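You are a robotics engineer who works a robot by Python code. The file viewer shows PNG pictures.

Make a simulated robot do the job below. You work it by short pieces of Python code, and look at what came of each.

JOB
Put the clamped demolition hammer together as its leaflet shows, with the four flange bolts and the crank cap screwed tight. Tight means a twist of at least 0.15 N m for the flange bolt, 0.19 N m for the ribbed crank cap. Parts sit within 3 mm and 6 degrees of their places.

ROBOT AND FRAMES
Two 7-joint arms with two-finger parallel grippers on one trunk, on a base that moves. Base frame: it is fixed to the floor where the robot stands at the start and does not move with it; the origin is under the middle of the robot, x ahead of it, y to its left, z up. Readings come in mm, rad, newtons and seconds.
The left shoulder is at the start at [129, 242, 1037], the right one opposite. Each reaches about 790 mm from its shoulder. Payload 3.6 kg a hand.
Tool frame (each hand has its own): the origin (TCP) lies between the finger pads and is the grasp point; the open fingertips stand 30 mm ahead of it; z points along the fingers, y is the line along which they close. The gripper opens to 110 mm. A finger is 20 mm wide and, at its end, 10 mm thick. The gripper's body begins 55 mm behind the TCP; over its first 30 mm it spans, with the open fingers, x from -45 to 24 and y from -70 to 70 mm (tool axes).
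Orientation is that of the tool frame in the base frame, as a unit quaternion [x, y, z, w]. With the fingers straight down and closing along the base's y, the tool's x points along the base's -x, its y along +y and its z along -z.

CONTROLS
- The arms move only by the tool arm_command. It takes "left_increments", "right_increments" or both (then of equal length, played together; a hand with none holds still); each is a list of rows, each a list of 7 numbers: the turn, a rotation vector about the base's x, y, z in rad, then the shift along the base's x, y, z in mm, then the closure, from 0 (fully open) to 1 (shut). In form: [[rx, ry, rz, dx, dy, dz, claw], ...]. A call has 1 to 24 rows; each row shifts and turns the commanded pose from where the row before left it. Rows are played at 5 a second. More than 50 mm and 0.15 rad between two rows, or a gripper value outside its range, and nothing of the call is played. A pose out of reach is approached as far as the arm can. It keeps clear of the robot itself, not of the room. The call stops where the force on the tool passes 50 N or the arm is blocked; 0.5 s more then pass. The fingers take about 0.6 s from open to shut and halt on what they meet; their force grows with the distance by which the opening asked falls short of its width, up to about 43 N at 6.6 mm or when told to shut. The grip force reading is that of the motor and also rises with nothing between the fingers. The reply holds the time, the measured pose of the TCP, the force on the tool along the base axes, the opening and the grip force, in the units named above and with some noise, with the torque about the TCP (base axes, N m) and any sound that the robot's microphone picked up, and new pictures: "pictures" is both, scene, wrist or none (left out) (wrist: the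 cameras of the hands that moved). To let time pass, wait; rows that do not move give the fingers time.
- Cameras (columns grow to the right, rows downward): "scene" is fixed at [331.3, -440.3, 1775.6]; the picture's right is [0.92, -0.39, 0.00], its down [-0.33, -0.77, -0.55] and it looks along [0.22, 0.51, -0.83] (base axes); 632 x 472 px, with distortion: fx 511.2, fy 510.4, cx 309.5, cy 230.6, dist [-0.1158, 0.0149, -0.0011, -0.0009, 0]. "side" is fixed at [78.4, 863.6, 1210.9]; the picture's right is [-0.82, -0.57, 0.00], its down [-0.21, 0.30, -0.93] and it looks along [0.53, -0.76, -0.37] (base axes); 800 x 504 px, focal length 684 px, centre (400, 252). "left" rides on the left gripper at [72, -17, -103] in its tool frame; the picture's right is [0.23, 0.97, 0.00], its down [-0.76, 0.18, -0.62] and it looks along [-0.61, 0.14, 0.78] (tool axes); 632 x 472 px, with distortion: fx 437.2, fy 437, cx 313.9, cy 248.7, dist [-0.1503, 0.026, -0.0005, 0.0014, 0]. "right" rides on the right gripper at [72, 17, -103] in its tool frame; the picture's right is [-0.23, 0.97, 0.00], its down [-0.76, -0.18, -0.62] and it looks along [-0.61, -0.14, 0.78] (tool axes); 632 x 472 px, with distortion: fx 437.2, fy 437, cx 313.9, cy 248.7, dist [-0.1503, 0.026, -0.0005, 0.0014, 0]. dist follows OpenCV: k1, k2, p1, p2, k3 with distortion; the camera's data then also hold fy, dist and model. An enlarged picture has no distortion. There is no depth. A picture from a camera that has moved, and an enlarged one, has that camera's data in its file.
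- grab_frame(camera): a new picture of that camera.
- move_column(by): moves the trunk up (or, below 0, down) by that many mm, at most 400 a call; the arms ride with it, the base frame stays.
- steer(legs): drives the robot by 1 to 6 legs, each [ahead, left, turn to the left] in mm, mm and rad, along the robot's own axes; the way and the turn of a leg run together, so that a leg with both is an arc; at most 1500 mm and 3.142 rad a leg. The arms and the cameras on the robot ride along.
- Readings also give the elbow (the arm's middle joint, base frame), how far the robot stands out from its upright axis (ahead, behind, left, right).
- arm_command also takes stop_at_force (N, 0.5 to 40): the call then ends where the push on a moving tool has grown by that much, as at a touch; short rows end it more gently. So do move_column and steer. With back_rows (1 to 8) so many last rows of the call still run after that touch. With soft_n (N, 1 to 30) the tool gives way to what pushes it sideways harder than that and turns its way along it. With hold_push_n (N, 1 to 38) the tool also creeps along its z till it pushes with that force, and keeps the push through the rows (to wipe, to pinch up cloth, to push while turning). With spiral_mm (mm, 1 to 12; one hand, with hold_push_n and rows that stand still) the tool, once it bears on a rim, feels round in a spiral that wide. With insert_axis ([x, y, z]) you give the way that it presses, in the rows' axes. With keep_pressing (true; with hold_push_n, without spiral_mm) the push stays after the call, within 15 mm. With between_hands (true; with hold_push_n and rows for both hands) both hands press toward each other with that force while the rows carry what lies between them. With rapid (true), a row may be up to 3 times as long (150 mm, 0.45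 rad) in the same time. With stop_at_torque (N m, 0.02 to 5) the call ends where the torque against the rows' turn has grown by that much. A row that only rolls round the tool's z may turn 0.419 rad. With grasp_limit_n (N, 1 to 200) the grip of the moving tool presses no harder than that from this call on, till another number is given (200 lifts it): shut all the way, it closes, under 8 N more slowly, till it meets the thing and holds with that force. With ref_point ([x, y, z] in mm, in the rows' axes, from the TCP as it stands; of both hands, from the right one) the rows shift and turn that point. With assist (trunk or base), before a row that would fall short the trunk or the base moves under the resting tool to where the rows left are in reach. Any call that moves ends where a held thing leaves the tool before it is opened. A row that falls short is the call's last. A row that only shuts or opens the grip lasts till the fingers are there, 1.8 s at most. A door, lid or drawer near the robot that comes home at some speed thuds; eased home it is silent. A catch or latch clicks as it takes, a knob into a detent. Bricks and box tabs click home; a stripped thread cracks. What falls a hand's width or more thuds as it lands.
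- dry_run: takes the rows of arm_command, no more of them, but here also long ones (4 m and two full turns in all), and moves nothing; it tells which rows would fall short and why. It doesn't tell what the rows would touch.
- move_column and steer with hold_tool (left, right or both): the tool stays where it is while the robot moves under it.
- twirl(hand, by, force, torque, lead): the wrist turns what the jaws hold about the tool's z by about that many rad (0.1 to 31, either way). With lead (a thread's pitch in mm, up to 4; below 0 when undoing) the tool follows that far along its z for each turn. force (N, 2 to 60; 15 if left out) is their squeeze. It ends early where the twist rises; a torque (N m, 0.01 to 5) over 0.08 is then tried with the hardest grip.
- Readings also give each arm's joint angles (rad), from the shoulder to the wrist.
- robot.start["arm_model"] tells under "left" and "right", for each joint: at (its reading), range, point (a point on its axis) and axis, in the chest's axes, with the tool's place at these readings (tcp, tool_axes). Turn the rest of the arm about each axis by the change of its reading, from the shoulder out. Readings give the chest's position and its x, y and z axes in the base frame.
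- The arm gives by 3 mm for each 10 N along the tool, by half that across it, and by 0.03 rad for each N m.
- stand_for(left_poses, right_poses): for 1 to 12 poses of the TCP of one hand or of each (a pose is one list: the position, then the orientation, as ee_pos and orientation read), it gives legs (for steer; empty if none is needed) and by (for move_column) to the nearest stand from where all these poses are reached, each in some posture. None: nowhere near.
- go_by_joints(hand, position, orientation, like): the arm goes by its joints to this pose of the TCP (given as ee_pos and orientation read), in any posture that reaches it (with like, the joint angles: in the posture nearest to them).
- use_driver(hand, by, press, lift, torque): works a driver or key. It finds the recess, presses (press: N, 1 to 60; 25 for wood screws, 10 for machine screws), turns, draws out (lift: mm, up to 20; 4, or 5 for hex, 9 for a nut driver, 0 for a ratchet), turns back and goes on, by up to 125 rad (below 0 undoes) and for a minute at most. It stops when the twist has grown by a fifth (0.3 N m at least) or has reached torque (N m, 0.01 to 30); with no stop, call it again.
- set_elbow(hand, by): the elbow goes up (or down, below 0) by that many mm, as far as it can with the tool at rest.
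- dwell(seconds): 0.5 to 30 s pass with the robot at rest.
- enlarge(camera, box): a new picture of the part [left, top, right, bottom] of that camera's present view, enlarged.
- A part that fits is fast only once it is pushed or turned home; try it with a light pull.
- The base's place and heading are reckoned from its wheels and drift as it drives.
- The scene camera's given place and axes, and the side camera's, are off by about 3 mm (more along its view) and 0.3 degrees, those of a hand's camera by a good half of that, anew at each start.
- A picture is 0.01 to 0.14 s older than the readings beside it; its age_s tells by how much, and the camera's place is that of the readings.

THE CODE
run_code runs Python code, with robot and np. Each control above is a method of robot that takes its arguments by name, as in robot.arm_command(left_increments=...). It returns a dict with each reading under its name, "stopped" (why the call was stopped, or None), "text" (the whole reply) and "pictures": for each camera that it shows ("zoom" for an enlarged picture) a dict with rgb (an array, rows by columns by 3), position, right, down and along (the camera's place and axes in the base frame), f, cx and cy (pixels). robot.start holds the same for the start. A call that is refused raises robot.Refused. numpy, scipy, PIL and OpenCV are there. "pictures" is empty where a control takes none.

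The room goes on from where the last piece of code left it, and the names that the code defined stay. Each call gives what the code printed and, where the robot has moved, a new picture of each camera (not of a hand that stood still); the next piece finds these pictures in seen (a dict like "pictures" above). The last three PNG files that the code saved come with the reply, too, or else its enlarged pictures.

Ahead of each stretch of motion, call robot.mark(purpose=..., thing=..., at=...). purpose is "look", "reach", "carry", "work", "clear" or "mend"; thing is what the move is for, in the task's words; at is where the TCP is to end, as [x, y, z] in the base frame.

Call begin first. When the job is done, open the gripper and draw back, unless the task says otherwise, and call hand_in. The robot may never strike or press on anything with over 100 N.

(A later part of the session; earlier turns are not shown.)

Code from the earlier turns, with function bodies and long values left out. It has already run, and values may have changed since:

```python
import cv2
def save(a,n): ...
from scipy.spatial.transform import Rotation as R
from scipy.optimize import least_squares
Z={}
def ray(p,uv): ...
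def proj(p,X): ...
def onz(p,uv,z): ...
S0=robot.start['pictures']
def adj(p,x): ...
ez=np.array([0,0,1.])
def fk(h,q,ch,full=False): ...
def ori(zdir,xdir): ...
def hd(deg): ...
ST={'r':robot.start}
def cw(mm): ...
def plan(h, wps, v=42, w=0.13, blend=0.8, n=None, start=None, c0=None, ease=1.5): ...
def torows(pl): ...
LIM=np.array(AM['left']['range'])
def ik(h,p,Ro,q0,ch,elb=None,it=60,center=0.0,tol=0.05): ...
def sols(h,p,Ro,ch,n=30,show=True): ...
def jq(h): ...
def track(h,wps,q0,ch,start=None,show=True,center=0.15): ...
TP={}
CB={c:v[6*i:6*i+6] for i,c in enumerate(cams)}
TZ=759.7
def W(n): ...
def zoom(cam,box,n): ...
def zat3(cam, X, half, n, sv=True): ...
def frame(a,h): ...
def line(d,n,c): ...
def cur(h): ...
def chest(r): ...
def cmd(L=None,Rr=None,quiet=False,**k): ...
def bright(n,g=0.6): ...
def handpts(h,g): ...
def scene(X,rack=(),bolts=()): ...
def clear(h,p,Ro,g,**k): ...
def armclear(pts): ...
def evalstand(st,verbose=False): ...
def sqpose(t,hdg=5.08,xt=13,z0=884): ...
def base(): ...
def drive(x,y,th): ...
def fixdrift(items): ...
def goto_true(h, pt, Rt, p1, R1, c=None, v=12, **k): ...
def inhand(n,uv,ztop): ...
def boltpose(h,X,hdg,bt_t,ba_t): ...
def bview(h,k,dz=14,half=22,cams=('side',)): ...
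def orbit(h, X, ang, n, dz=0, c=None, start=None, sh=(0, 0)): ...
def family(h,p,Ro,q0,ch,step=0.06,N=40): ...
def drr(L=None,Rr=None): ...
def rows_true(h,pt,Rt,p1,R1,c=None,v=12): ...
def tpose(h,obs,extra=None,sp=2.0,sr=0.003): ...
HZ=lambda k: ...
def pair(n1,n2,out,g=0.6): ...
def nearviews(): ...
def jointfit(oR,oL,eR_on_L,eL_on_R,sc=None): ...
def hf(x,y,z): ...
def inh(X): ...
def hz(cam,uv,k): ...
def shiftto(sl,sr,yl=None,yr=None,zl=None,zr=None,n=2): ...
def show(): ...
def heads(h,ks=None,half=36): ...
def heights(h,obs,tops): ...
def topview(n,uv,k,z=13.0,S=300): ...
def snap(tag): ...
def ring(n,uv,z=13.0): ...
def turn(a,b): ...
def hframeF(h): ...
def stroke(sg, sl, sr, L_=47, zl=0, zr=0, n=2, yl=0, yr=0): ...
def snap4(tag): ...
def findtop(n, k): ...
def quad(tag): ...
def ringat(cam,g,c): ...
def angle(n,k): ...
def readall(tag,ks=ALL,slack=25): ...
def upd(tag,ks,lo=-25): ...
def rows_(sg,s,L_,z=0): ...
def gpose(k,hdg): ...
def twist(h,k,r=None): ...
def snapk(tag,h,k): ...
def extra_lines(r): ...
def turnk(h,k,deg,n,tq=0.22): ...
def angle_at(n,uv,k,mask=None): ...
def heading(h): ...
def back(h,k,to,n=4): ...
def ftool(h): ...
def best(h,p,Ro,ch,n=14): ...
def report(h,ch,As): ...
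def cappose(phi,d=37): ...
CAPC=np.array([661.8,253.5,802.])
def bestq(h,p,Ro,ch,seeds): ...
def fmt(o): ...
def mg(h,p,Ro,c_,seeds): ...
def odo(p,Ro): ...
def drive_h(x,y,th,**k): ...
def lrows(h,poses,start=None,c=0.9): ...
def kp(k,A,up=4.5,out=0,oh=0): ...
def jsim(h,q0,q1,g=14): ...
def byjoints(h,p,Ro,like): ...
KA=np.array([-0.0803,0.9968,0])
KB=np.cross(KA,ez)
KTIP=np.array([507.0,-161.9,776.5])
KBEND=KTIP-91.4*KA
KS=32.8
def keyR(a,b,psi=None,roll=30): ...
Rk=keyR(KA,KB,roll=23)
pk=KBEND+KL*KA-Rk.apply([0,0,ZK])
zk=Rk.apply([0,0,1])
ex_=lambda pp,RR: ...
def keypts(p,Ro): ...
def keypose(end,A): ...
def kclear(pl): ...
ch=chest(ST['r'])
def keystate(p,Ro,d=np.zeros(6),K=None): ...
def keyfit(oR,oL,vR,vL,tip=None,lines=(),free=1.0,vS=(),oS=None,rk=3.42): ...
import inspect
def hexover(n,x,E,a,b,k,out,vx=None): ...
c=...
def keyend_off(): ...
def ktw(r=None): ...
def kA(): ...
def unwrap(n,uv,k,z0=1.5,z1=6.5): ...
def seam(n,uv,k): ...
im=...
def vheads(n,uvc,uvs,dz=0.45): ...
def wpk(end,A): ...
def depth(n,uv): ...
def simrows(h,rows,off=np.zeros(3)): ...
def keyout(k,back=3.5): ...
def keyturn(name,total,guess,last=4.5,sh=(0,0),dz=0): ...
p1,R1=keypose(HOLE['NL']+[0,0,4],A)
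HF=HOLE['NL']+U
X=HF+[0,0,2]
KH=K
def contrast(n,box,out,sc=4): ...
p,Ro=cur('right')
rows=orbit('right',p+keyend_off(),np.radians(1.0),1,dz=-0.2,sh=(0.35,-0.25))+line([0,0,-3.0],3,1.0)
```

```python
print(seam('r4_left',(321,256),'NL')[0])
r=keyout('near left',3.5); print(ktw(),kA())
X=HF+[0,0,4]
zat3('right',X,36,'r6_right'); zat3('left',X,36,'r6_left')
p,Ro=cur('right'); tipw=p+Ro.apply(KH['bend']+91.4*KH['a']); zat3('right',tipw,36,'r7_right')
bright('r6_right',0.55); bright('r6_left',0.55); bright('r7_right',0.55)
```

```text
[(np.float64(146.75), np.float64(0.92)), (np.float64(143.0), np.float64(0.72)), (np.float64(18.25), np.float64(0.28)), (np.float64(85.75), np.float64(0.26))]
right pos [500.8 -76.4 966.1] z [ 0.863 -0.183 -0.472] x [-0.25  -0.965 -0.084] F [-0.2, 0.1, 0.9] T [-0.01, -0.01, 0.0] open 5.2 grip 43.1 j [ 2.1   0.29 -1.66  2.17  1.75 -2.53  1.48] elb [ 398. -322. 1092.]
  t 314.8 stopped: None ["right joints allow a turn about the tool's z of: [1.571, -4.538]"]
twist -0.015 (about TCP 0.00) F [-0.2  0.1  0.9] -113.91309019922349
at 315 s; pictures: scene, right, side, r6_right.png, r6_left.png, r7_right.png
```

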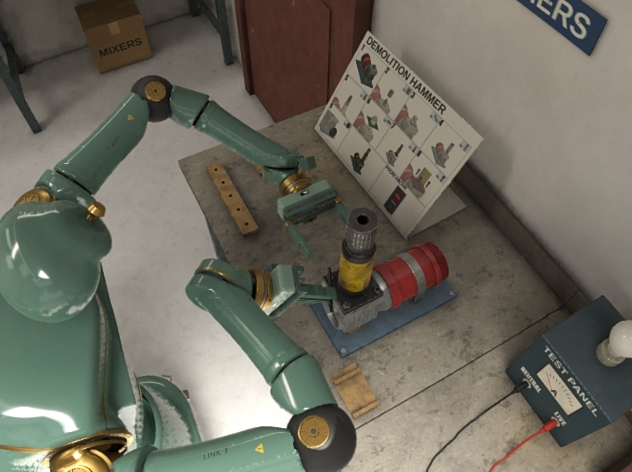

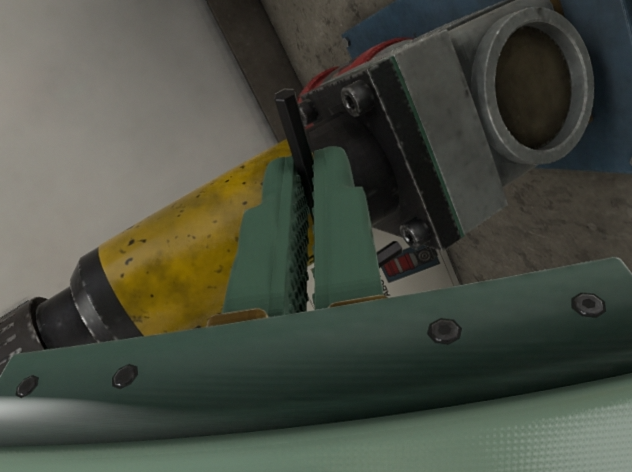

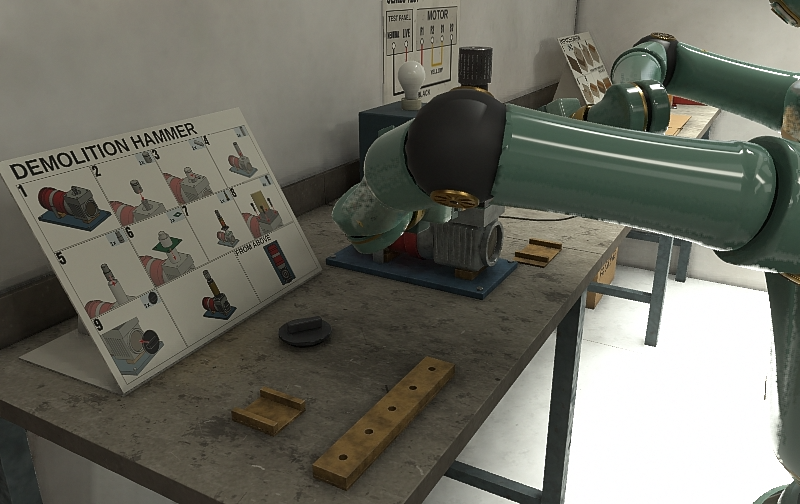

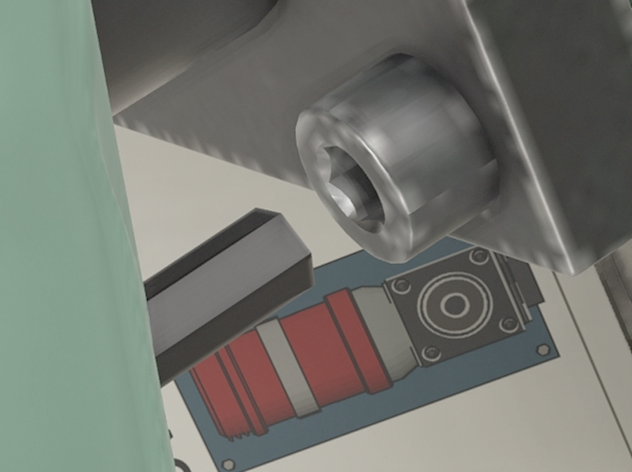

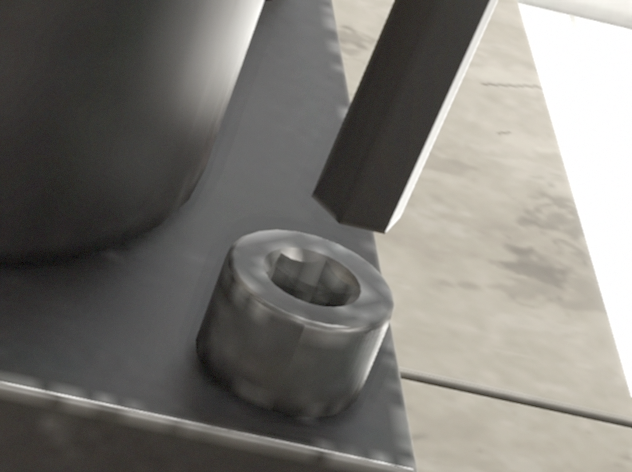

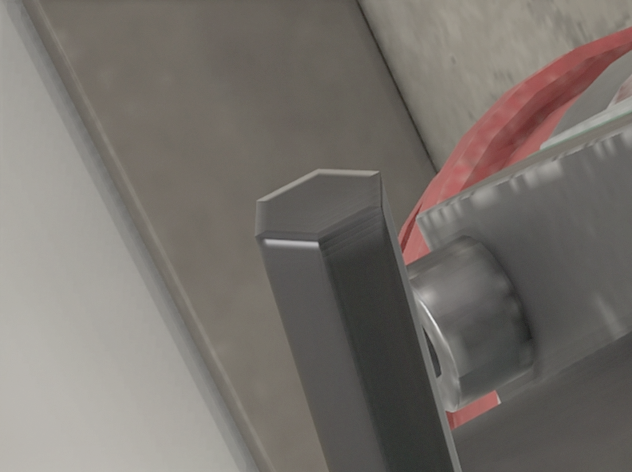

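```python
oR=[('r6_right',(354,185),HF)]
oL=[('r6_left',(312,279),HF)]
vR=[('r6_right',(255,208),1),('r6_right',(281,213),0),('r6_right',(310,253),-1),('r6_right',(313,284),-2)]
vL=[('r6_left',(312,195),2),('r6_left',(338,222),3),('r6_left',(386,232),4),('r6_left',(401,218),5)]
lines=[('r6_right',(147,299),0),('r6_right',(144,283),1),('r6_right',(161,389),-2),('r6_right',(155,356),-1),('r6_left',(489,0),4),('r6_left',(396,0),2)]
E,a,b,K,x=keyfit(oR,oL,vR,vL,tip=('r7_right',(319,205)),lines=lines,free=0.6); print(E-HF); print(K); KH=K
print(KTIP,KA,KB,KBEND,pk,zk,Rk.as_matrix())
```

```text
eR [-1.262  1.162  0.675  0.    -0.    -0.   ] eL [ 0.777  0.113 -1.163  0.     0.     0.001] key [ 1.164  0.049  0.154  0.031 -0.042 -0.004  0.     0.   ]
res [-0.2, -0.0, 0.1, 0.2, 0.3, 0.0, -0.2, 0.3, 0.0, -0.2, 0.3, 0.5, -0.0, 0.2, 1.0, 0.3, -0.6, 0.4, -0.3, -1.0, -0.1, 0.4, 0.6, -0.7, -0.7, -0.3, -0.1, 0.3]
end [545.38  -26.002 923.189] A -111.8 b [ 0.038  0.011 -0.999]
[-0.937  0.626  7.089]
{'a': array([ 0.99 ,  0.008, -0.14 ]), 'b': array([0.064, 0.863, 0.501]), 'bend': array([-57.39 ,  -0.814,  34.694])}
[ 507.  -161.9  776.5] [-0.08   0.997  0.   ] [ 0.997  0.08  -0.   ] [ 514.339 -253.008  776.5  ] [ 499.282 -189.704  799.885] [ 0.397 -0.228 -0.889] [[ 0.023  0.918  0.397]
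 [ 0.971  0.074 -0.228]
 [-0.238  0.391 -0.889]]
at 315 s; pictures: none, as the robot has not moved
```

```python
ch=chest()
def placepose(tilt=0):
    b=R.from_rotvec(np.radians(tilt)*KA).apply(KB)
    Ro=frame(b,KA)*frame(KH['b'],KH['a']).inv()
    return KBEND-Ro.apply(KH['bend']),Ro,b
for tl in(-7,0,7):
    p1,R1,b=placepose(tl); out=[]
    for g in(6,12):
        F_,B_=handpts('right',g); out.append((p1+R1.apply(F_))[:,2].min())
    print(tl,p1,R1.apply([0,0,1]),b,'lowest',out, clear('right',p1,R1,12))
p1,R1,b=placepose(0)
print(jq('right'))
S_=sols('right',p1+[0,0,30],R1,ch)
print(LIM)
zat3('scene',np.array([510,-205,770.]),36,'t1_scene'); 
c=W('t1_scene'); im=Z['t1_scene']['rgb'].copy()
cv2.polylines(im,[proj(c,np.array([KTIP,KBEND,KBEND+KS*KB])).round().astype(np.int32)],False,(255,0,0),1); save(im,'t1_scene.png')
```

```text
Traceback (most recent call last):
  File "code251", line 1, in <module>
    ch=chest()
TypeError: chest() missing 1 required positional argument: 'r'
at 315 s; pictures: none, as the robot has not moved
```

```python
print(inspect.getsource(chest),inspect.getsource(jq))
ch=chest(ST['r'])
def placepose(tilt=0):
    b=R.from_rotvec(np.radians(tilt)*KA).apply(KB)
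    Ro=frame(b,KA)*frame(KH['b'],KH['a']).inv()
    return KBEND-Ro.apply(KH['bend']),Ro,b
for tl in(-7,0,7):
    p1,R1,b=placepose(tl); out=[]
    for g in(6,12):
        F_,B_=handpts('right',g); out.append((p1+R1.apply(F_))[:,2].min())
    print(tl,p1,R1.apply([0,0,1]),b,'lowest',out, clear('right',p1,R1,12))
p1,R1,b=placepose(0)
print(jq('right'), fk('right',jq('right'),ch,True)[0], cur('right')[0])
S_=sols('right',p1+[0,0,30],R1,ch)
print(LIM)
zat3('scene',np.array([510,-205,770.]),36,'t1_scene'); 
c=W('t1_scene'); im=Z['t1_scene']['rgb'].copy()
cv2.polylines(im,[proj(c,np.array([KTIP,KBEND,KBEND+KS*KB])).round().astype(np.int32)],False,(255,0,0),1); save(im,'t1_scene.png')
```

```text
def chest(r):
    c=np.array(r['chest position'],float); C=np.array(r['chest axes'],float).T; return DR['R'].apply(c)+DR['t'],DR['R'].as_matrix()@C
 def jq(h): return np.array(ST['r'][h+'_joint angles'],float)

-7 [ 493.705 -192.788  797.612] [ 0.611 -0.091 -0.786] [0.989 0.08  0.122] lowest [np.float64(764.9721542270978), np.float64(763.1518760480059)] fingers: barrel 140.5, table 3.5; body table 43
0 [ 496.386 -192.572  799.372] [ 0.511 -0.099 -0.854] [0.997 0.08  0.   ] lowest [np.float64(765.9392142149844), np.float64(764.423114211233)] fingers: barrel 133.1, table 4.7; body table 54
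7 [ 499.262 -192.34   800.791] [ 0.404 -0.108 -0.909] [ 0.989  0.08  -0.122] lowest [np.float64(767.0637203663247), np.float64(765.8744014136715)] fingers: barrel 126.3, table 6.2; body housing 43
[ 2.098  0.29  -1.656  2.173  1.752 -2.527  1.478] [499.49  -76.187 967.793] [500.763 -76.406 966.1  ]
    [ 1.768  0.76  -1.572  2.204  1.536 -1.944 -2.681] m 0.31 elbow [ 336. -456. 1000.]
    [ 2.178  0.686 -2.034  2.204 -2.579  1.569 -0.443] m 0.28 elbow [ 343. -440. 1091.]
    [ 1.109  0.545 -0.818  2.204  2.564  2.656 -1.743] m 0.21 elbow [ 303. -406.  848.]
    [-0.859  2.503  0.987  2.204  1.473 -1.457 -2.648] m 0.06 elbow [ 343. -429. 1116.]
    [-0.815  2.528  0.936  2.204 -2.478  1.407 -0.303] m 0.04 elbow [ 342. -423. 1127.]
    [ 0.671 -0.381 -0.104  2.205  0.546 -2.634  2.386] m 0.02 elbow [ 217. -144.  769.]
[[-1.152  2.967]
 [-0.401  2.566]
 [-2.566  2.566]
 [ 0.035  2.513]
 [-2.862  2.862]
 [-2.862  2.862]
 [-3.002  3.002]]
at 315 s; pictures: t1_scene.png
```

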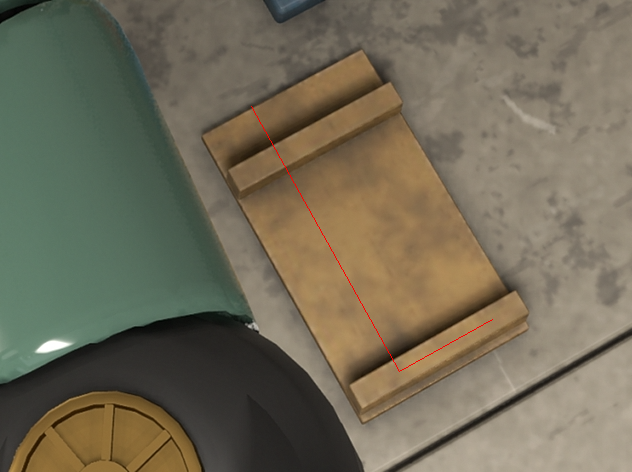

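```python
p0,R0=cur('right'); q0=jq('right'); p1,R1,b=placepose(2)
q1,err,pts=ik('right',p1+[0,0,35],R1,np.array([1.9,0.7,-1.7,2.2,1.54,-1.94,-2.68]),ch,center=0.3); print(q1,err)
def jrots(h,q0,q1,R0,R1,n):
    Rs=[R.from_matrix(fk(h,q0+(q1-q0)*s,ch,True)[1]) for s in np.linspace(0,1,n)]
    d0=(R0*Rs[0].inv()).as_rotvec(); d1=(R1*Rs[-1].inv()).as_rotvec()
    return [R.from_rotvec(d0*(1-s)+d1*s)*Rs[i] for i,s in enumerate(np.linspace(0,1,n))]
Rs=jrots('right',q0,q1,R0,R1,9)
for i,s in enumerate(np.linspace(0,1,9)): print(fk('right',q0+(q1-q0)*s,ch,True)[0].round(),Rs[i].apply([0,0,1]).round(2),Rs[i].apply([1,0,0]).round(2))
# left
print('left now',jq('left'))
for xh in(59,239):
    Rc=ori(-ez,hd(xh)); print(xh); sols('left',CAPC+[0,0,60],Rc,ch)
for phi in(-90,0,90):
    print('mouth',phi); sols('left',*cappose(phi),ch)
```

```text
[ 1.748  0.753 -1.516  2.183  1.605 -1.99  -2.698] 0.004665717549496781
[499. -76. 968.] [ 0.86 -0.18 -0.47] [-0.25 -0.96 -0.08]
[503. -92. 950.] [ 0.82 -0.19 -0.54] [-0.03 -0.96  0.29]
[ 505. -107.  932.] [ 0.77 -0.19 -0.61] [ 0.26 -0.78  0.57]
[ 506. -122.  915.] [ 0.72 -0.19 -0.67] [ 0.54 -0.46  0.7 ]
[ 506. -136.  898.] [ 0.67 -0.18 -0.72] [ 0.72 -0.07  0.69]
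[ 505. -151.  881.] [ 0.62 -0.16 -0.77] [0.77 0.35 0.54]
[ 503. -165.  865.] [ 0.57 -0.15 -0.81] [0.64 0.7  0.32]
[ 501. -179.  850.] [ 0.52 -0.12 -0.84] [0.36 0.93 0.08]
[ 497. -193.  835.] [ 0.48 -0.1  -0.87] [-0.02  0.99 -0.13]
left now [ 2.19   0.634 -2.302  1.539 -2.154 -0.976  1.168]
59
    [ 1.993  0.433 -1.744  0.801 -2.01   1.873  0.785] m 0.77 elbow [ 382.  326. 1055.]
    [ 1.815  0.422 -1.264  0.802  2.063 -2.13  -1.032] m 0.73 elbow [ 383.  324. 1016.]
    [ 1.636 -0.198  0.695  0.802  0.192 -2.477 -1.492] m 0.20 elbow [394. 178. 974.]
    [ 1.647 -0.211  0.739  0.802  1.374  2.451 -0.277] m 0.19 elbow [394. 175. 976.]
    [ 1.558  0.163 -0.267  0.802  2.347  2.681 -0.027] m 0.18 elbow [389. 265. 956.]
    [ 2.007 -0.323  1.781  0.801  0.786  1.847 -0.022] m 0.08 elbow [ 392.  149. 1059.]
239
    [ 1.833  0.427 -1.315  0.802  2.09  -2.102  2.098] m 0.76 elbow [ 383.  325. 1020.]
    [ 2.006  0.431 -1.778  0.802 -1.973  1.855 -2.35 ] m 0.65 elbow [ 382.  326. 1058.]
    [ 1.669 -0.233  0.819  0.802  0.011 -2.403  1.56 ] m 0.17 elbow [394. 170. 982.]
    [ 1.608 -0.162  0.578  0.802  1.471  2.545  2.844] m 0.16 elbow [393. 187. 967.]
    [ 2.002 -0.325  1.768  0.802 -1.171 -1.854  1.149] m 0.08 elbow [ 392.  149. 1058.]
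    [ 2.197 -0.224  2.356  0.802  0.373  1.579 -2.944] m 0.06 elbow [ 389.  172. 1103.]
    [ 1.595  0.253 -0.515  0.802  2.723  2.563 -2.968] m 0.03 elbow [388. 286. 965.]
mouth -90
    [ 0.891  0.021 -1.333  1.766 -0.379 -1.883  0.327] m 0.42 elbow [263. 199. 771.]
    [ 0.883  0.019 -1.325  1.766  1.557  1.872  2.265] m 0.42 elbow [261. 198. 769.]
mouth 0
    [ 0.96   0.035 -1.398  1.766 -0.277 -1.971 -1.156] m 0.44 elbow [279. 203. 782.]
    [ 0.591 -0.1   -1.051  1.766  1.499  1.471  0.711] m 0.30 elbow [185. 164. 737.]
    [ 0.552 -0.122 -1.016  1.766 -0.843 -1.415 -1.618] m 0.28 elbow [174. 157. 735.]
mouth 90
    [ 1.192  0.05  -1.618  1.766  0.097 -2.252 -2.392] m 0.45 elbow [327. 207. 827.]
    [ 0.882  0.019 -1.325  1.766  1.557  1.871 -0.876] m 0.42 elbow [261. 198. 769.]
    [ 0.347 -0.276 -0.828  1.766 -1.123 -1.09   2.911] m 0.09 elbow [117. 114. 736.]
at 315 s; pictures: none, as the robot has not moved
```

```python
ss=np.linspace(0,1,13); Rs=jrots('right',q0,q1,R0,R1,13)
pA=p1+[0,0,30]
from scipy.interpolate import CubicSpline
ctrl=np.array([p0,p0+[-32,-22,4],[462,-160,925],[478,-195,868],pA]); cs=CubicSpline([0,0.17,0.5,0.8,1],ctrl,bc_type='natural')
wps=[(cs(s),Rs[i],None) for i,s in enumerate(ss) if i>0]
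plR=plan('right',wps,v=42,w=0.145,blend=0.6); rowsR=torows(plR); print(len(rowsR),np.abs(np.linalg.norm(np.array(rowsR)[:,:3],axis=1)).max())
print(kclear(plR))
out=track('right',wps,q0,ch); print([round(armclear(o[2])) for o in out])
pl_,Rl=cur('left')
plL=plan('left',[(pl_+[-5,95,25],Rl,None)],v=20)
rowsL=torows(plL); print(len(rowsL))
def merge2(rows):
    out=[]
    for i in range(0,len(rows),2):
        rr=rows[i:i+2]; Q=R.identity(); d=np.zeros(3)
        for w_ in rr: Q=R.from_rotvec(w_[:3])*Q; d+=w_[3:6]
        out.append([*map(float,Q.as_rotvec()),*map(float,d),rr[-1][6]])
    return out
print(drr(merge2(rowsL),merge2(rowsR)+[[0,0,0,0,0,-30,1]]))
qL1,_,_=ik('left',plL[0][-1],Rl,jq('left'),ch); print(qL1)
Rc=ori(-ez,hd(59)); qL2,_,_=ik('left',CAPC+[0,0,60],Rc,np.array([1.993,0.433,-1.744,0.801,-2.01,1.873,0.785]),ch)
jsim('left',qL1,qL2,92); jsim('left',jq('left'),qL2,92)
```

```text
26 0.14786287637851817
b21/h11 b24/h9 b33/h7 b42/h19 b51/h32 b59/h44 h65/h53 h65/h62 h65/h67 h66/h71 h66/h73 h66/h76 h68/h77 h71/h75 h75/h74 h79/h73 h83/h73 b83/h74 b80/t72 b77/t68 b72/t64 b65/t61 b61/t57 t55/t53 t47/t49 t39/t44 t37/t42
n 30 err 0.0 margin 0.15 maxstep 0.17 end [ 1.749  0.753 -1.535  2.181  1.585 -1.971 -2.701] elb [ 337. -454.  996.]
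[157, 159, 164, 169, 174, 178, 181, 183, 184, 185, 184, 182, 181, 178, 176, 174, 172, 170, 168, 166, 164, 161, 158, 154, 150, 146, 141, 133, 127, 124]
7
every row is in reach
[ 2.301  0.812 -2.397  1.508 -2.231 -1.202  1.378]
    ['[567, 147, 966] h140 a165', '[635, 151, 973] h127 a178', '[694, 166, 977] h140 a190', '[741, 192, 976] m170 a200', '[773, 222, 968] t178 a210', '[788, 252, 953] t158 a219', '[787, 276, 933] t133 a226', '[771, 291, 909] t106 a232', '[742, 292, 886] t83 a233', '[704, 279, 869] t71 a231', '[662, 253, 862] t72 a227']
    ['[572, 52, 940] h41 a139', '[636, 61, 941] h34 a153', '[691, 83, 940] h58 a166', '[735, 114, 936] m86 a178', '[764, 152, 928] m104 a189', '[778, 190, 917] t120 a201', '[776, 223, 902] t102 a211', '[761, 249, 886] t84 a219', '[734, 263, 872] t71 a225', '[699, 264, 863] t65 a228', '[662, 253, 862] t72 a227']
at 315 s; pictures: scene, side
```

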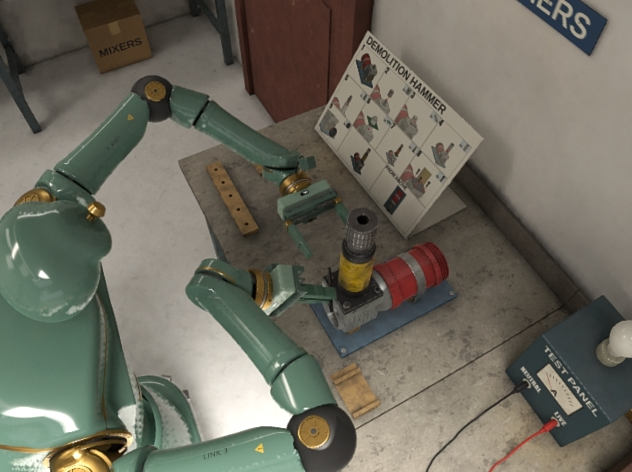

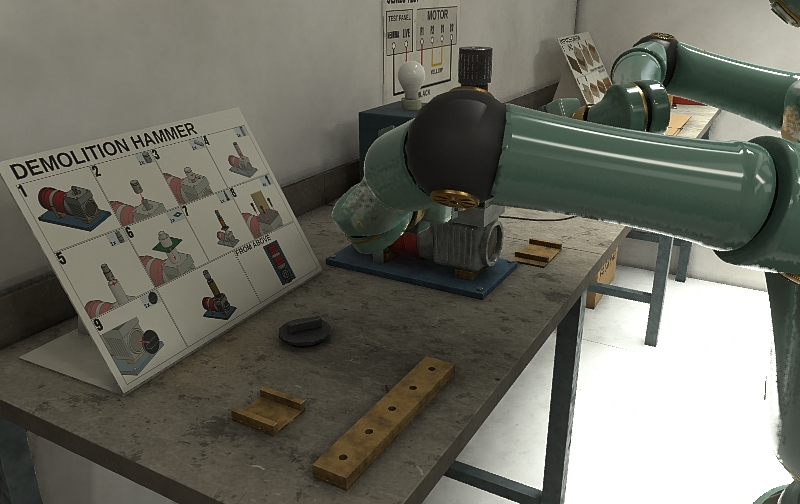

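```python
cs_,cd_=adj(S0['scene'],CB['scene']),adj(S0['side'],CB['side'])
def tri2(obs):
    A_=np.zeros((3,3)); b_=np.zeros(3)
    for c,uv in obs:
        o,d=ray(c,uv); d=d/np.linalg.norm(d); M=np.eye(3)-np.outer(d,d); A_+=M; b_+=M@o
    return np.linalg.solve(A_,b_)
LF=np.array([tri2([(cs_,u),(cd_,v)]) for u,v in [((315,128),(124,393)),((409,237),(322,270)),((482,139),(243,107)),((369,31),(-3,160))]]); print(LF)
nL=np.cross(LF[1]-LF[0],LF[2]-LF[1]); nL/=np.linalg.norm(nL); nL*=-np.sign(nL[0]); print(nL)
def leafclear(P): return ((P-LF.mean(0))@nL).min()
def jsim2(h,q0,q1,g):
    out=[]
    for s in np.linspace(0,1,9):
        q=q0+(q1-q0)*s; pos,Rm,pts,axs=fk(h,q,ch,True); Ro=R.from_matrix(Rm); F_,B_=handpts(h,g); P=pos+Ro.apply(np.vstack([F_,B_])); a=scene(P); k=min(a,key=a.get)
        out.append('%s %s%.0f L%.0f'%(pos.round().astype(int).tolist(),k[0],a[k],leafclear(P)))
    print('   ',out)
jsim2('left',qL1,qL2,92)
for d,tilt in [([-45,80,25],30),([-60,70,20],35)]:
    qa,_,_=ik('left',pl_+d,Rl,jq('left'),ch)
    Rt_=R.from_rotvec([0,-np.radians(tilt),0])*Rc; pb=CAPC+[-35,0,75]
    qb,e,_=ik('left',pb,Rt_,np.array([1.993,0.433,-1.744,0.801,-2.01,1.873,0.785]),ch,center=0.2); print(qa,qb,e,Rt_.apply([0,0,1])); jsim2('left',qa,qb,92)
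```

```text
[[ 738.74   483.923  764.365]
 [ 796.886   66.673  764.458]
 [ 932.742   84.94  1025.754]
 [ 887.424  499.807 1025.673]]
[-0.877 -0.122  0.465]
    ['[567, 147, 966] h140 L225', '[650, 153, 974] h126 L156', '[719, 178, 977] h161 L93', '[766, 214, 971] t179 L50', '[788, 252, 953] t158 L29', '[784, 281, 927] t126 L30', '[758, 293, 897] t94 L27', '[714, 284, 872] t73 L45', '[662, 253, 862] t72 L86']
[ 2.374  0.885 -2.433  1.723 -2.261 -1.058  1.265] [ 1.999  0.865 -1.686  1.675 -2.298  1.393  1.52 ] 0.000477620382896305 [ 0.5   -0.    -0.866]
    ['[527, 132, 966] h130 L262', '[574, 129, 964] h113 L223', '[614, 135, 959] h107 L181', '[646, 150, 950] h110 L149', '[667, 171, 938] h130 L125', '[675, 194, 923] t110 L115', '[671, 218, 906] t90 L120', '[655, 238, 890] t74 L127', '[627, 254, 877] t65 L131']
[ 2.381  0.902 -2.437  1.799 -2.262 -0.995  1.202] [ 1.996  0.898 -1.705  1.743 -2.376  1.321  1.622] 0.0006605664546486888 [ 0.574 -0.    -0.819]
    ['[512, 122, 961] h120 L274', '[555, 119, 956] h104 L236', '[593, 125, 949] h96 L196', '[623, 139, 940] h98 L164', '[645, 159, 929] h112 L140', '[657, 183, 916] t103 L128', '[658, 209, 902] t86 L129', '[648, 233, 889] t72 L136', '[627, 254, 877] t62 L133']
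at 315 s; pictures: none, as the robot has not moved
```

```python
pA=p1+[0,0,14]
ctrl=np.array([p0,p0+[-32,-20,8],[462,-160,922],[480,-194,858],pA]); cs=CubicSpline([0,0.17,0.5,0.8,1],ctrl,bc_type='natural')
wps=[(cs(s),Rs[i],None) for i,s in enumerate(ss) if i>0]
plR=plan('right',wps,v=42,w=0.145,blend=0.6,n=24); rowsR=torows(plR); print(len(rowsR),np.abs(np.linalg.norm(np.array(rowsR)[:,:3],axis=1)).max())
print(kclear(plR))
plL=plan('left',[(pl_+[-45,80,25],Rl,None)],v=14); rowsL=torows(plL)
t=drr(rowsL,rowsR); print(t); assert 'every row' in t
robot.mark(purpose='carry',thing='hex key back to its tray',at=[float(v) for v in p1])
r=cmd(L=rowsL,Rr=rowsR,rapid=True)
zat3('scene',np.array([510,-205,780.]),36,'t1_scene')
```

```text
24 0.15949212420854408
b21/h11 b25/h9 b34/h9 b44/h22 b53/h36 b62/h49 h68/h58 h67/h66 h66/h70 h66/h73 h66/h75 h67/h76 h71/h74 h75/h73 h79/h73 h83/t71 b80/t67 b77/t62 t72/t57 t63/t52 t54/t47 t44/t41 t34/t35 t24/t29 t21/t26
every row is in reach
left pos [526.8 132.5 964.8] z [ 0.099 -0.993 -0.066] x [ 0.005 -0.066  0.998] F [0.4, 0.5, 0.4] T [0.01, -0.02, -0.02] open 91.9 grip 0.1 j [ 2.29  0.93 -2.31  1.72 -2.38 -1.01  1.32] elb [ 278.  460. 1091.]
right pos [ 495.9 -192.6  815.4] z [ 0.476 -0.103 -0.874] x [-0.017  0.992 -0.126] F [0.3, 0.0, -0.7] T [0.02, -0.03, -0.02] open 5.2 grip 43.8 j [ 1.43  0.71 -1.22  2.17  1.57 -2.22 -2.71] elb [ 330. -444.  925.]
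  t 319.9 stopped: None ["left joints allow a turn about the tool's z of: [4.538, -1.745]", "right joints allow a turn about the tool's z of: [5.585, -0.175]"]
at 320 s; pictures: scene, right, left, side, t1_scene.png
```

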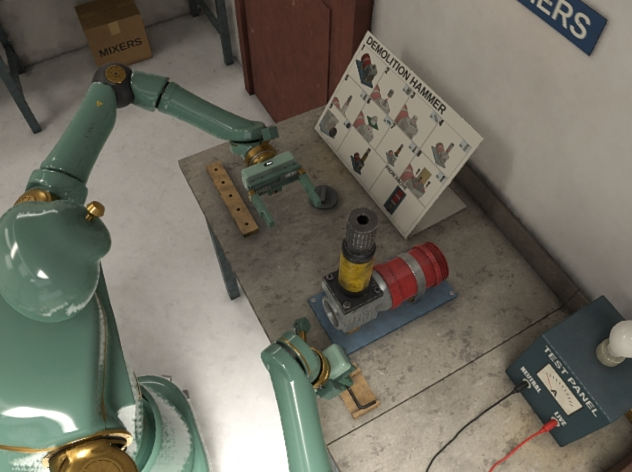

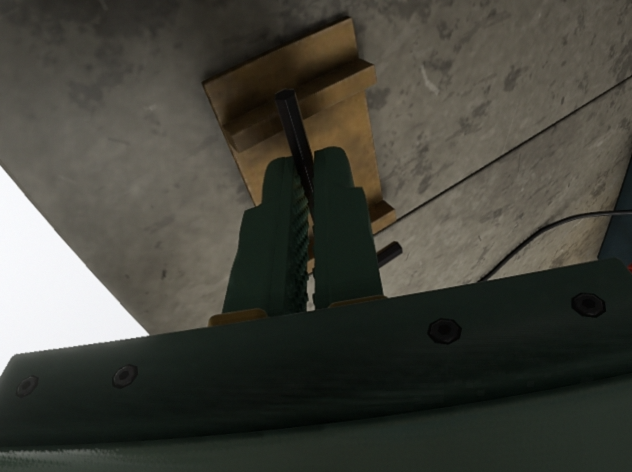

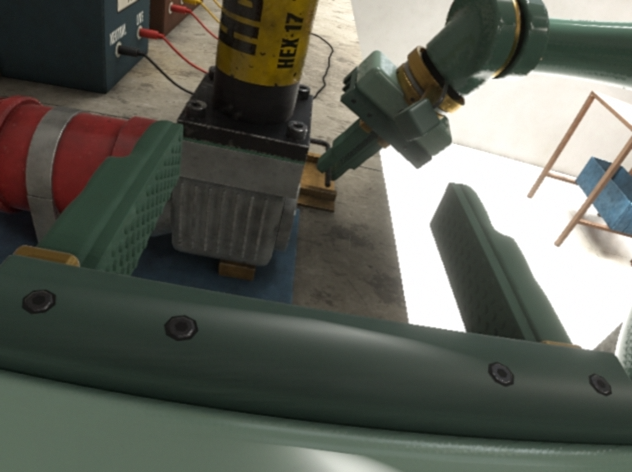

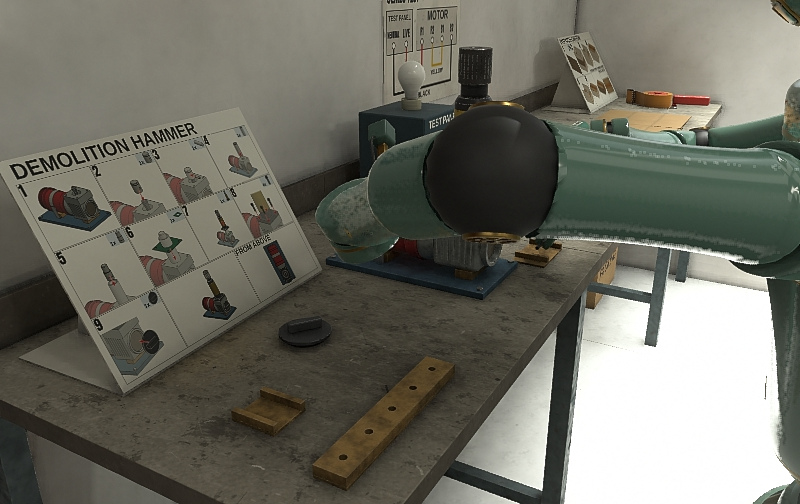

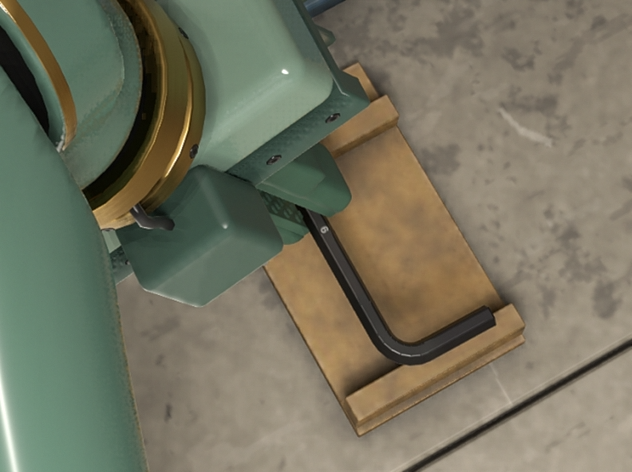

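```python
c=W('t1_scene'); p,Ro=cur('right')
E,a,b,_=keystate(p,Ro); print('by reading: end',E,'bend',E-KS*b,'tip',E-KS*b+91.4*a,'proj end',proj(c,E))
for uv in [(345,398),(510,304),(524,324),(359,419)]: print(onz(c,uv,773.5))
print('end seen',onz(c,(492,317),E[2]), 'target end',KBEND+KS*KB)
Z['t2_right']=S0['right']; TP['t2_right']=('right',*cur('right')); c2=W('t2_right')
Pc=onz(c,(524,324),773.5); Pd=onz(c,(398,116),773.5); Pe=onz(c,(387,96),773.5); Pf=onz(c,(357,63),763.5)
print(Pc,Pd,Pe,Pf); print(proj(c2,np.array([Pc,Pd,Pe,Pf])))
zoom('right',[190,0,430,180],'t3_right'); c3=W('t3_right'); print(proj(c3,np.array([Pd,Pe,Pf])))
```

```text
by reading: end [ 545.396 -250.601  790.622] bend [ 512.718 -253.112  791.945] tip [ 505.718 -161.978  792.057] proj end [489.274 322.4  ]
[ 498.863 -250.085  773.5  ]
[ 557.524 -244.845  773.5  ]
[ 558.686 -251.862  773.5  ]
[ 500.077 -257.236  773.5  ]
end seen [ 546.864 -249.481  790.622] target end [ 547.034 -250.374  776.5  ]
[ 558.686 -251.862  773.5  ] [ 551.905 -178.899  773.5  ] [ 551.553 -171.74   773.5  ] [ 549.664 -155.508  763.5  ]
[[398.646 217.312]
 [379.084  80.228]
 [377.073  62.42 ]
 [353.484  14.625]]
[[487.472 222.771]
 [483.257 176.572]
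 [426.207  49.3  ]]
at 320 s; pictures: t3_right.png
```

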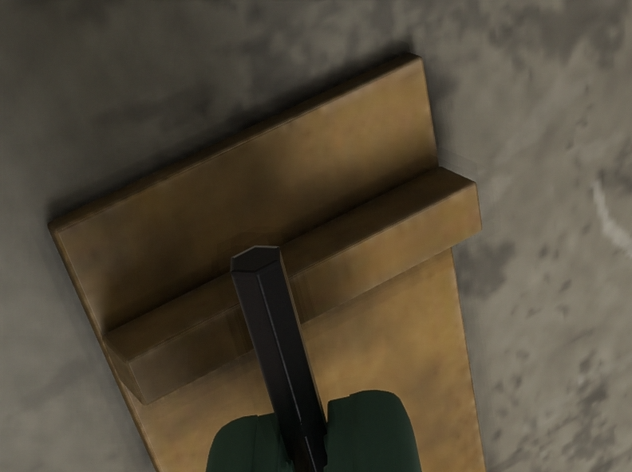

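```python
rows=line([0.3,0,-10],2,1.0)+line([0,0,-7.5],5,1.0)
r=cmd(Rr=rows,stop_at_force=2.5)
p,Ro=cur('right'); E,a,b,_=keystate(p,Ro); print('end',E,'bend',E-KS*b,'tip',E-KS*b+91.4*a)
zoom('right',[190,0,430,180],'t3_right'); zat3('left',np.array([510,-190,780.]),36,'t3_left'); bright('t3_left',0.7)
```

```text
right pos [ 497.5 -190.9  798.7] z [ 0.475 -0.103 -0.874] x [-0.016  0.992 -0.126] F [0.0, 0.0, -1.0] T [0.01, 0.0, 0.01] open 5.1 grip 42.6 j [ 1.38  0.7  -1.23  2.16  1.5  -2.18 -2.74] elb [ 328. -443.  918.]
  t 322.1 stopped: stopped in row 7 (right hand): the force on the tool changed by as much as was asked; the commanded pose now lies on the row's line, as far along as the tool got ["right joints allow a turn about the tool's z of: [5.76, -0.175]"]
end [ 546.923 -248.974  773.885] bend [ 514.242 -251.44   775.215] tip [ 507.37  -160.296  775.368]
at 322 s; pictures: scene, right, side, t3_right.png, t3_left.png
```

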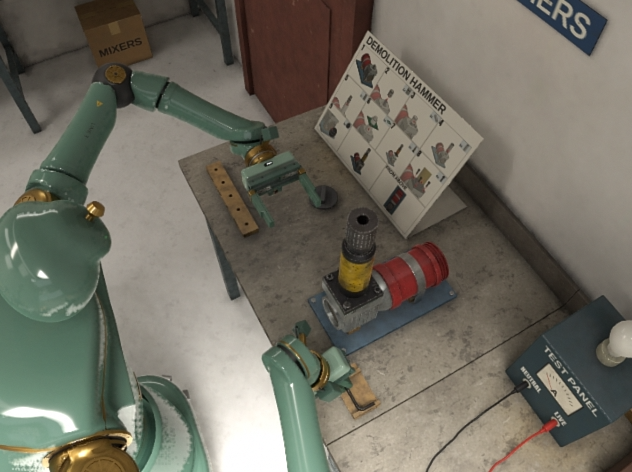

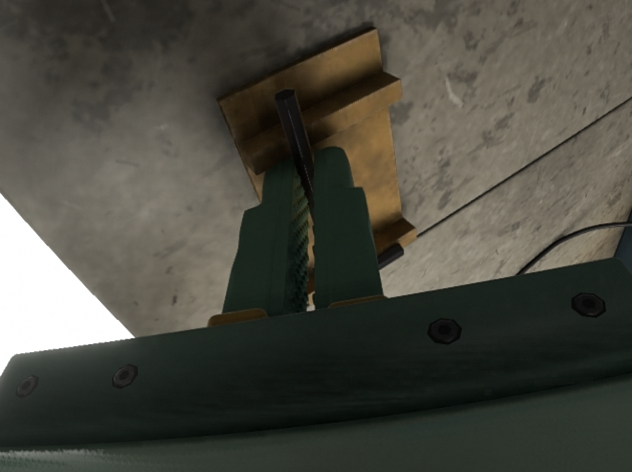

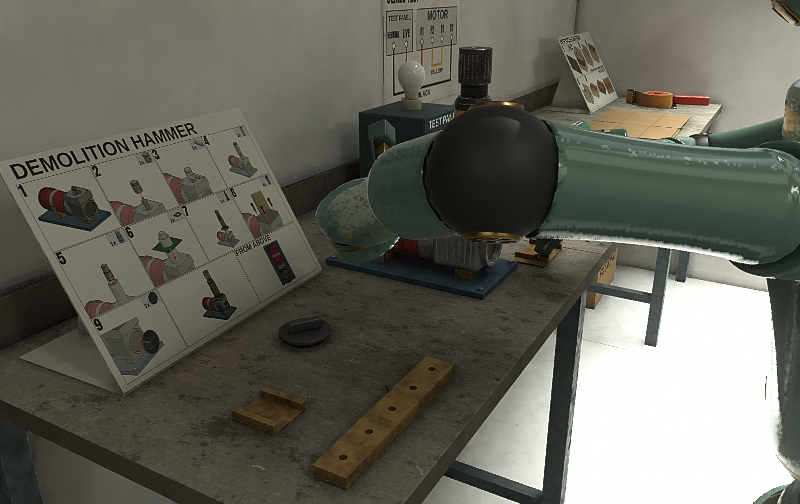

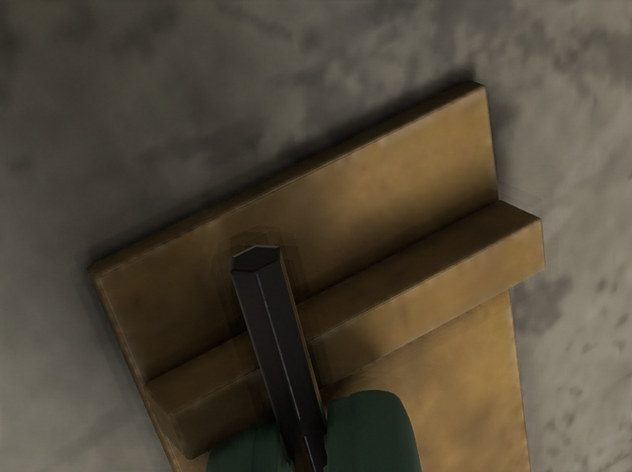

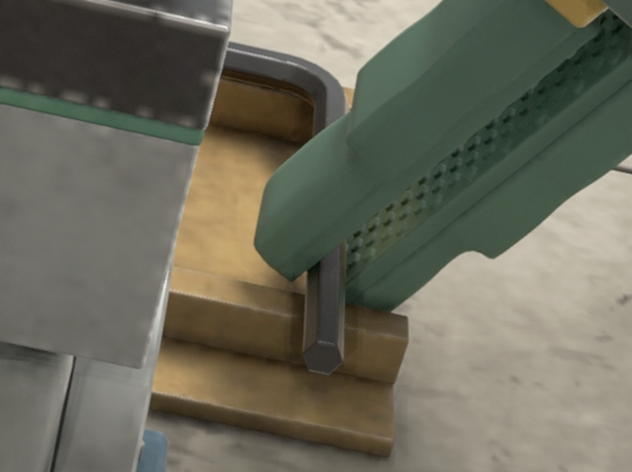

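```python
p,Ro=cur('right'); zt=Ro.apply([0,0,1]); c1=cw(11.5)
Rp=R.from_rotvec([0,0,-0.45])*Ro
pP=np.array([450,-320,905.])
rows=[[0,0,0,0,0,0,c1]]+torows(plan('right',[(p-14*zt,Ro,c1,0.25),(p-50*zt,Ro,c1,0.6),(pP,Rp,cw(60))],c0=c1))
print(len(rows)); t=drr(None,rows); print(t); assert 'every row' in t
robot.mark(purpose='clear',thing='hex key',at=[float(v) for v in pP])
r=cmd(Rr=rows)
zat3('scene',np.array([510,-205,780.]),36,'t1_scene'); zat3('scene',np.array([661.8,253.5,775.]),22,'c1_scene'); zat3('side',np.array([661.8,253.5,775.]),34,'c1_side')
bright('c1_scene',0.55); bright('c1_side',0.55)
```

```text
9
every row is in reach
right pos [ 449.3 -320.3  906.6] z [ 0.386 -0.3   -0.872] x [ 0.416  0.901 -0.125] F [-0.5, 0.0, -0.1] T [0.0, -0.02, 0.0] open 60.3 grip 0.0 j [ 1.79  1.09 -1.3   2.34  2.08 -2.41 -2.26] elb [ 268. -526. 1023.]
  t 324.8 stopped: None ["right joints allow a turn about the tool's z of: [5.411, -1.047]"]
at 325 s; pictures: scene, right, side, t1_scene.png, c1_scene.png, c1_side.png
```

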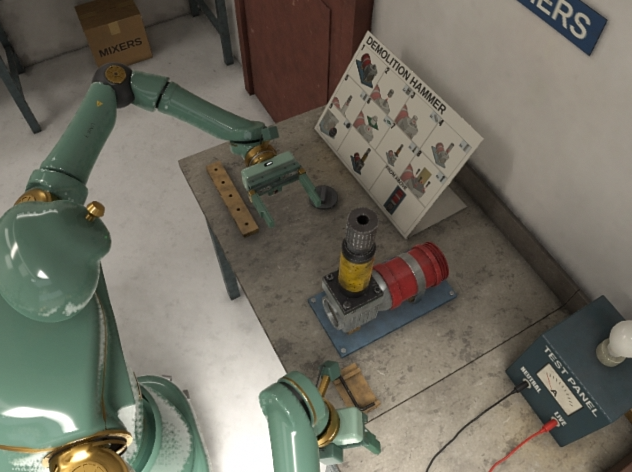

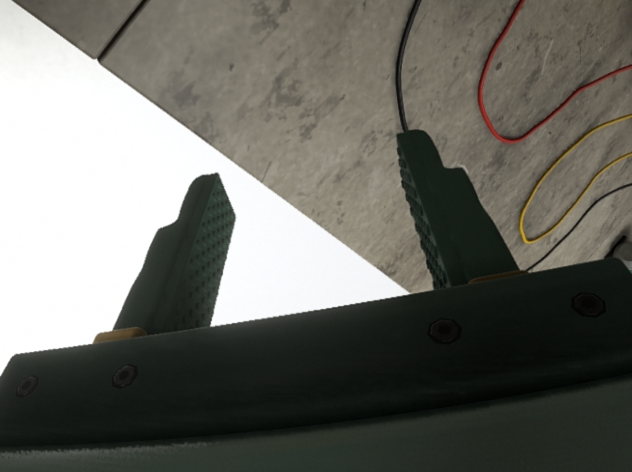

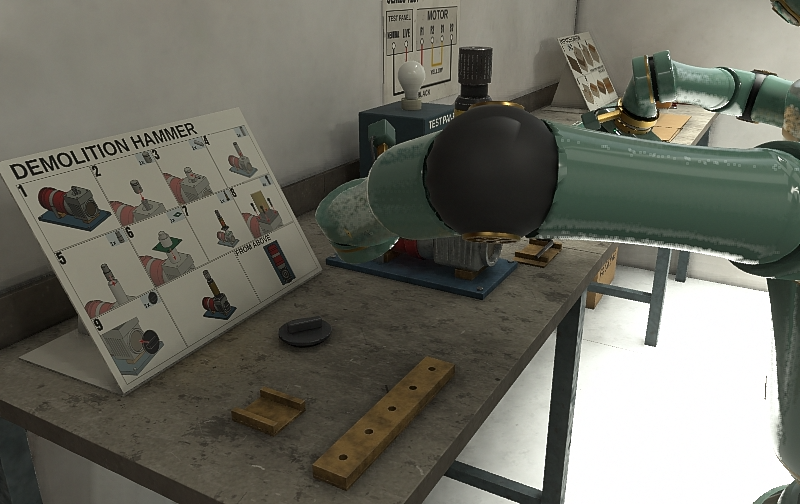

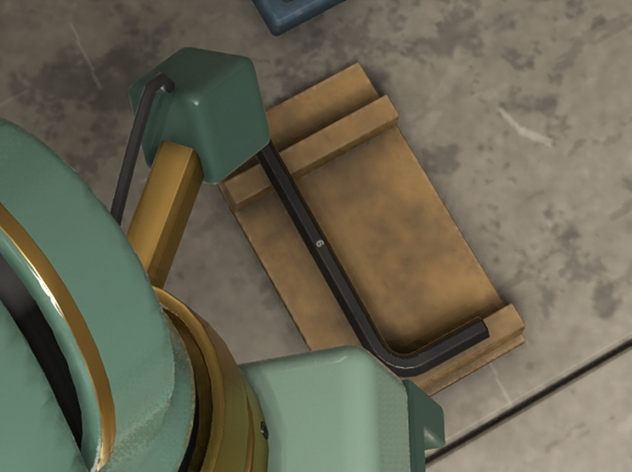

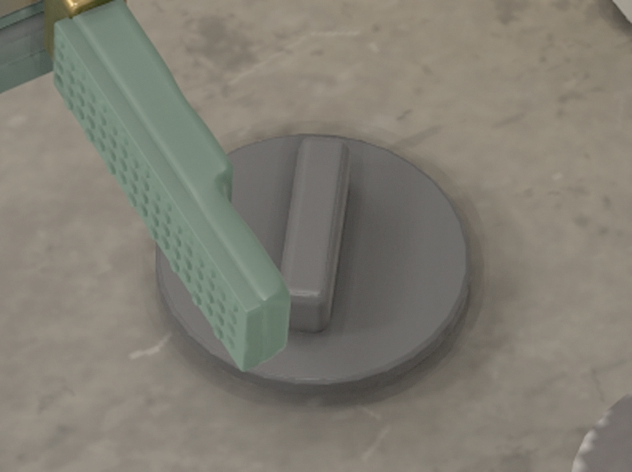

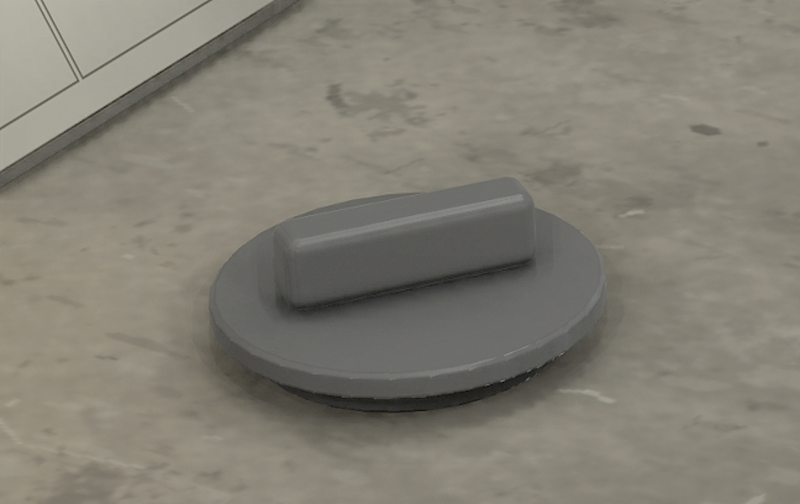

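```python
cS,cD=W('c1_scene'),W('c1_side')
th=np.linspace(0,2*np.pi,721)
def circd(c,C,r_,uvs,u=np.array([1.,0,0]),v=np.array([0,1.,0])):
    m=proj(c,C+r_*(np.cos(th)[:,None]*u+np.sin(th)[:,None]*v)); out=[]
    for q in uvs:
        i=np.argmin(np.linalg.norm(m[:-1]-q,axis=1)); t_=m[i+1]-m[i-1 if i else -2]; n_=np.array([t_[1],-t_[0]])/np.linalg.norm(t_); out.append((q-m[i])@n_)
    return out
def capres(v):
    cx,cy,zt,r_,tk,rp,hdg,L_,Wd,H_=v[:10]; C=np.array([cx,cy,zt]); u=hd(hdg); w_=hd(hdg+90); r=[]
    cS2=dict(cS); cS2['position']=cS['position']+v[10]*cS['right']+v[11]*cS['down']
    r+=circd(cD,C,r_,[(400,193),(560,221),(606,275),(209,305),(250,236)])
    r+=circd(cD,C-[0,0,tk],r_,[(400,399),(300,387),(520,373)])
    r+=circd(cD,np.array([cx,cy,TZ]),rp,[(385,411),(320,405),(480,399)])
    r+=circd(cS2,C,r_,[(310,133),(400,154),(469,250),(156,262)])
    r+=circd(cS2,C-[0,0,tk],r_,[(320,395),(430,352)])
    def ln(c,uv,P,d):
        a_=proj(c,P); b_=proj(c,P+d); t_=(b_-a_)/np.linalg.norm(b_-a_); return np.cross(t_,np.array(uv)-a_)
    r+=[ln(cD,(310,305),C+w_*Wd/2+20*u,u),ln(cD,(520,264),C+w_*Wd/2-20*u,u),ln(cD,(310,214),C-w_*(Wd/2-.6)+20*u+[0,0,H_],u),ln(cD,(500,178),C-w_*(Wd/2-.6)-20*u+[0,0,H_],u)]
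    r+=[ln(cS2,(300,150),C+w_*Wd/2+20*u+[0,0,H_-1],u),ln(cS2,(285,255),C+w_*Wd/2-14*u+[0,0,H_-1],u),ln(cS2,(349,190),C-w_*Wd/2+20*u,u),ln(cS2,(330,318),C-w_*Wd/2-20*u,u)]
    r+=[ln(cS2,(305,331),C-u*L_/2,w_),ln(cS2,(325,137),C+u*(L_/2-.6)+[0,0,H_-.3],w_),ln(cD,(535,240),C-u*(L_/2-.5)+w_*(Wd/2-.5),ez),ln(cD,(275,250),C+u*(L_/2-.5)-w_*(Wd/2-.5),ez)]
    return np.r_[r,v[10:]/0.7]
s=least_squares(capres,[661.8,253.5,770,36,5,30,59,50,11,15,0,0]); print(s.x.round(2)); print(s.fun.round(1))
CAPV=s.x
```

```text
[661.71 253.57 771.32  35.98   5.32  29.81  59.07  47.13  10.89  14.14   0.46  -0.49]
[ 3.1  5.6 -4.4 -2.6  1.1 -1.5  1.7  0.5  0.9 -0.9  0.2  2.1  1.3  0.8 -1.7 -1.7  0.5  5.8  4.3  0.3 -0.8 -1.5  0.   1.9  2.2  4.1  0.8  1.9 -0.3
  0.7 -0.7]
at 325 s; pictures: none, as the robot has not moved
```

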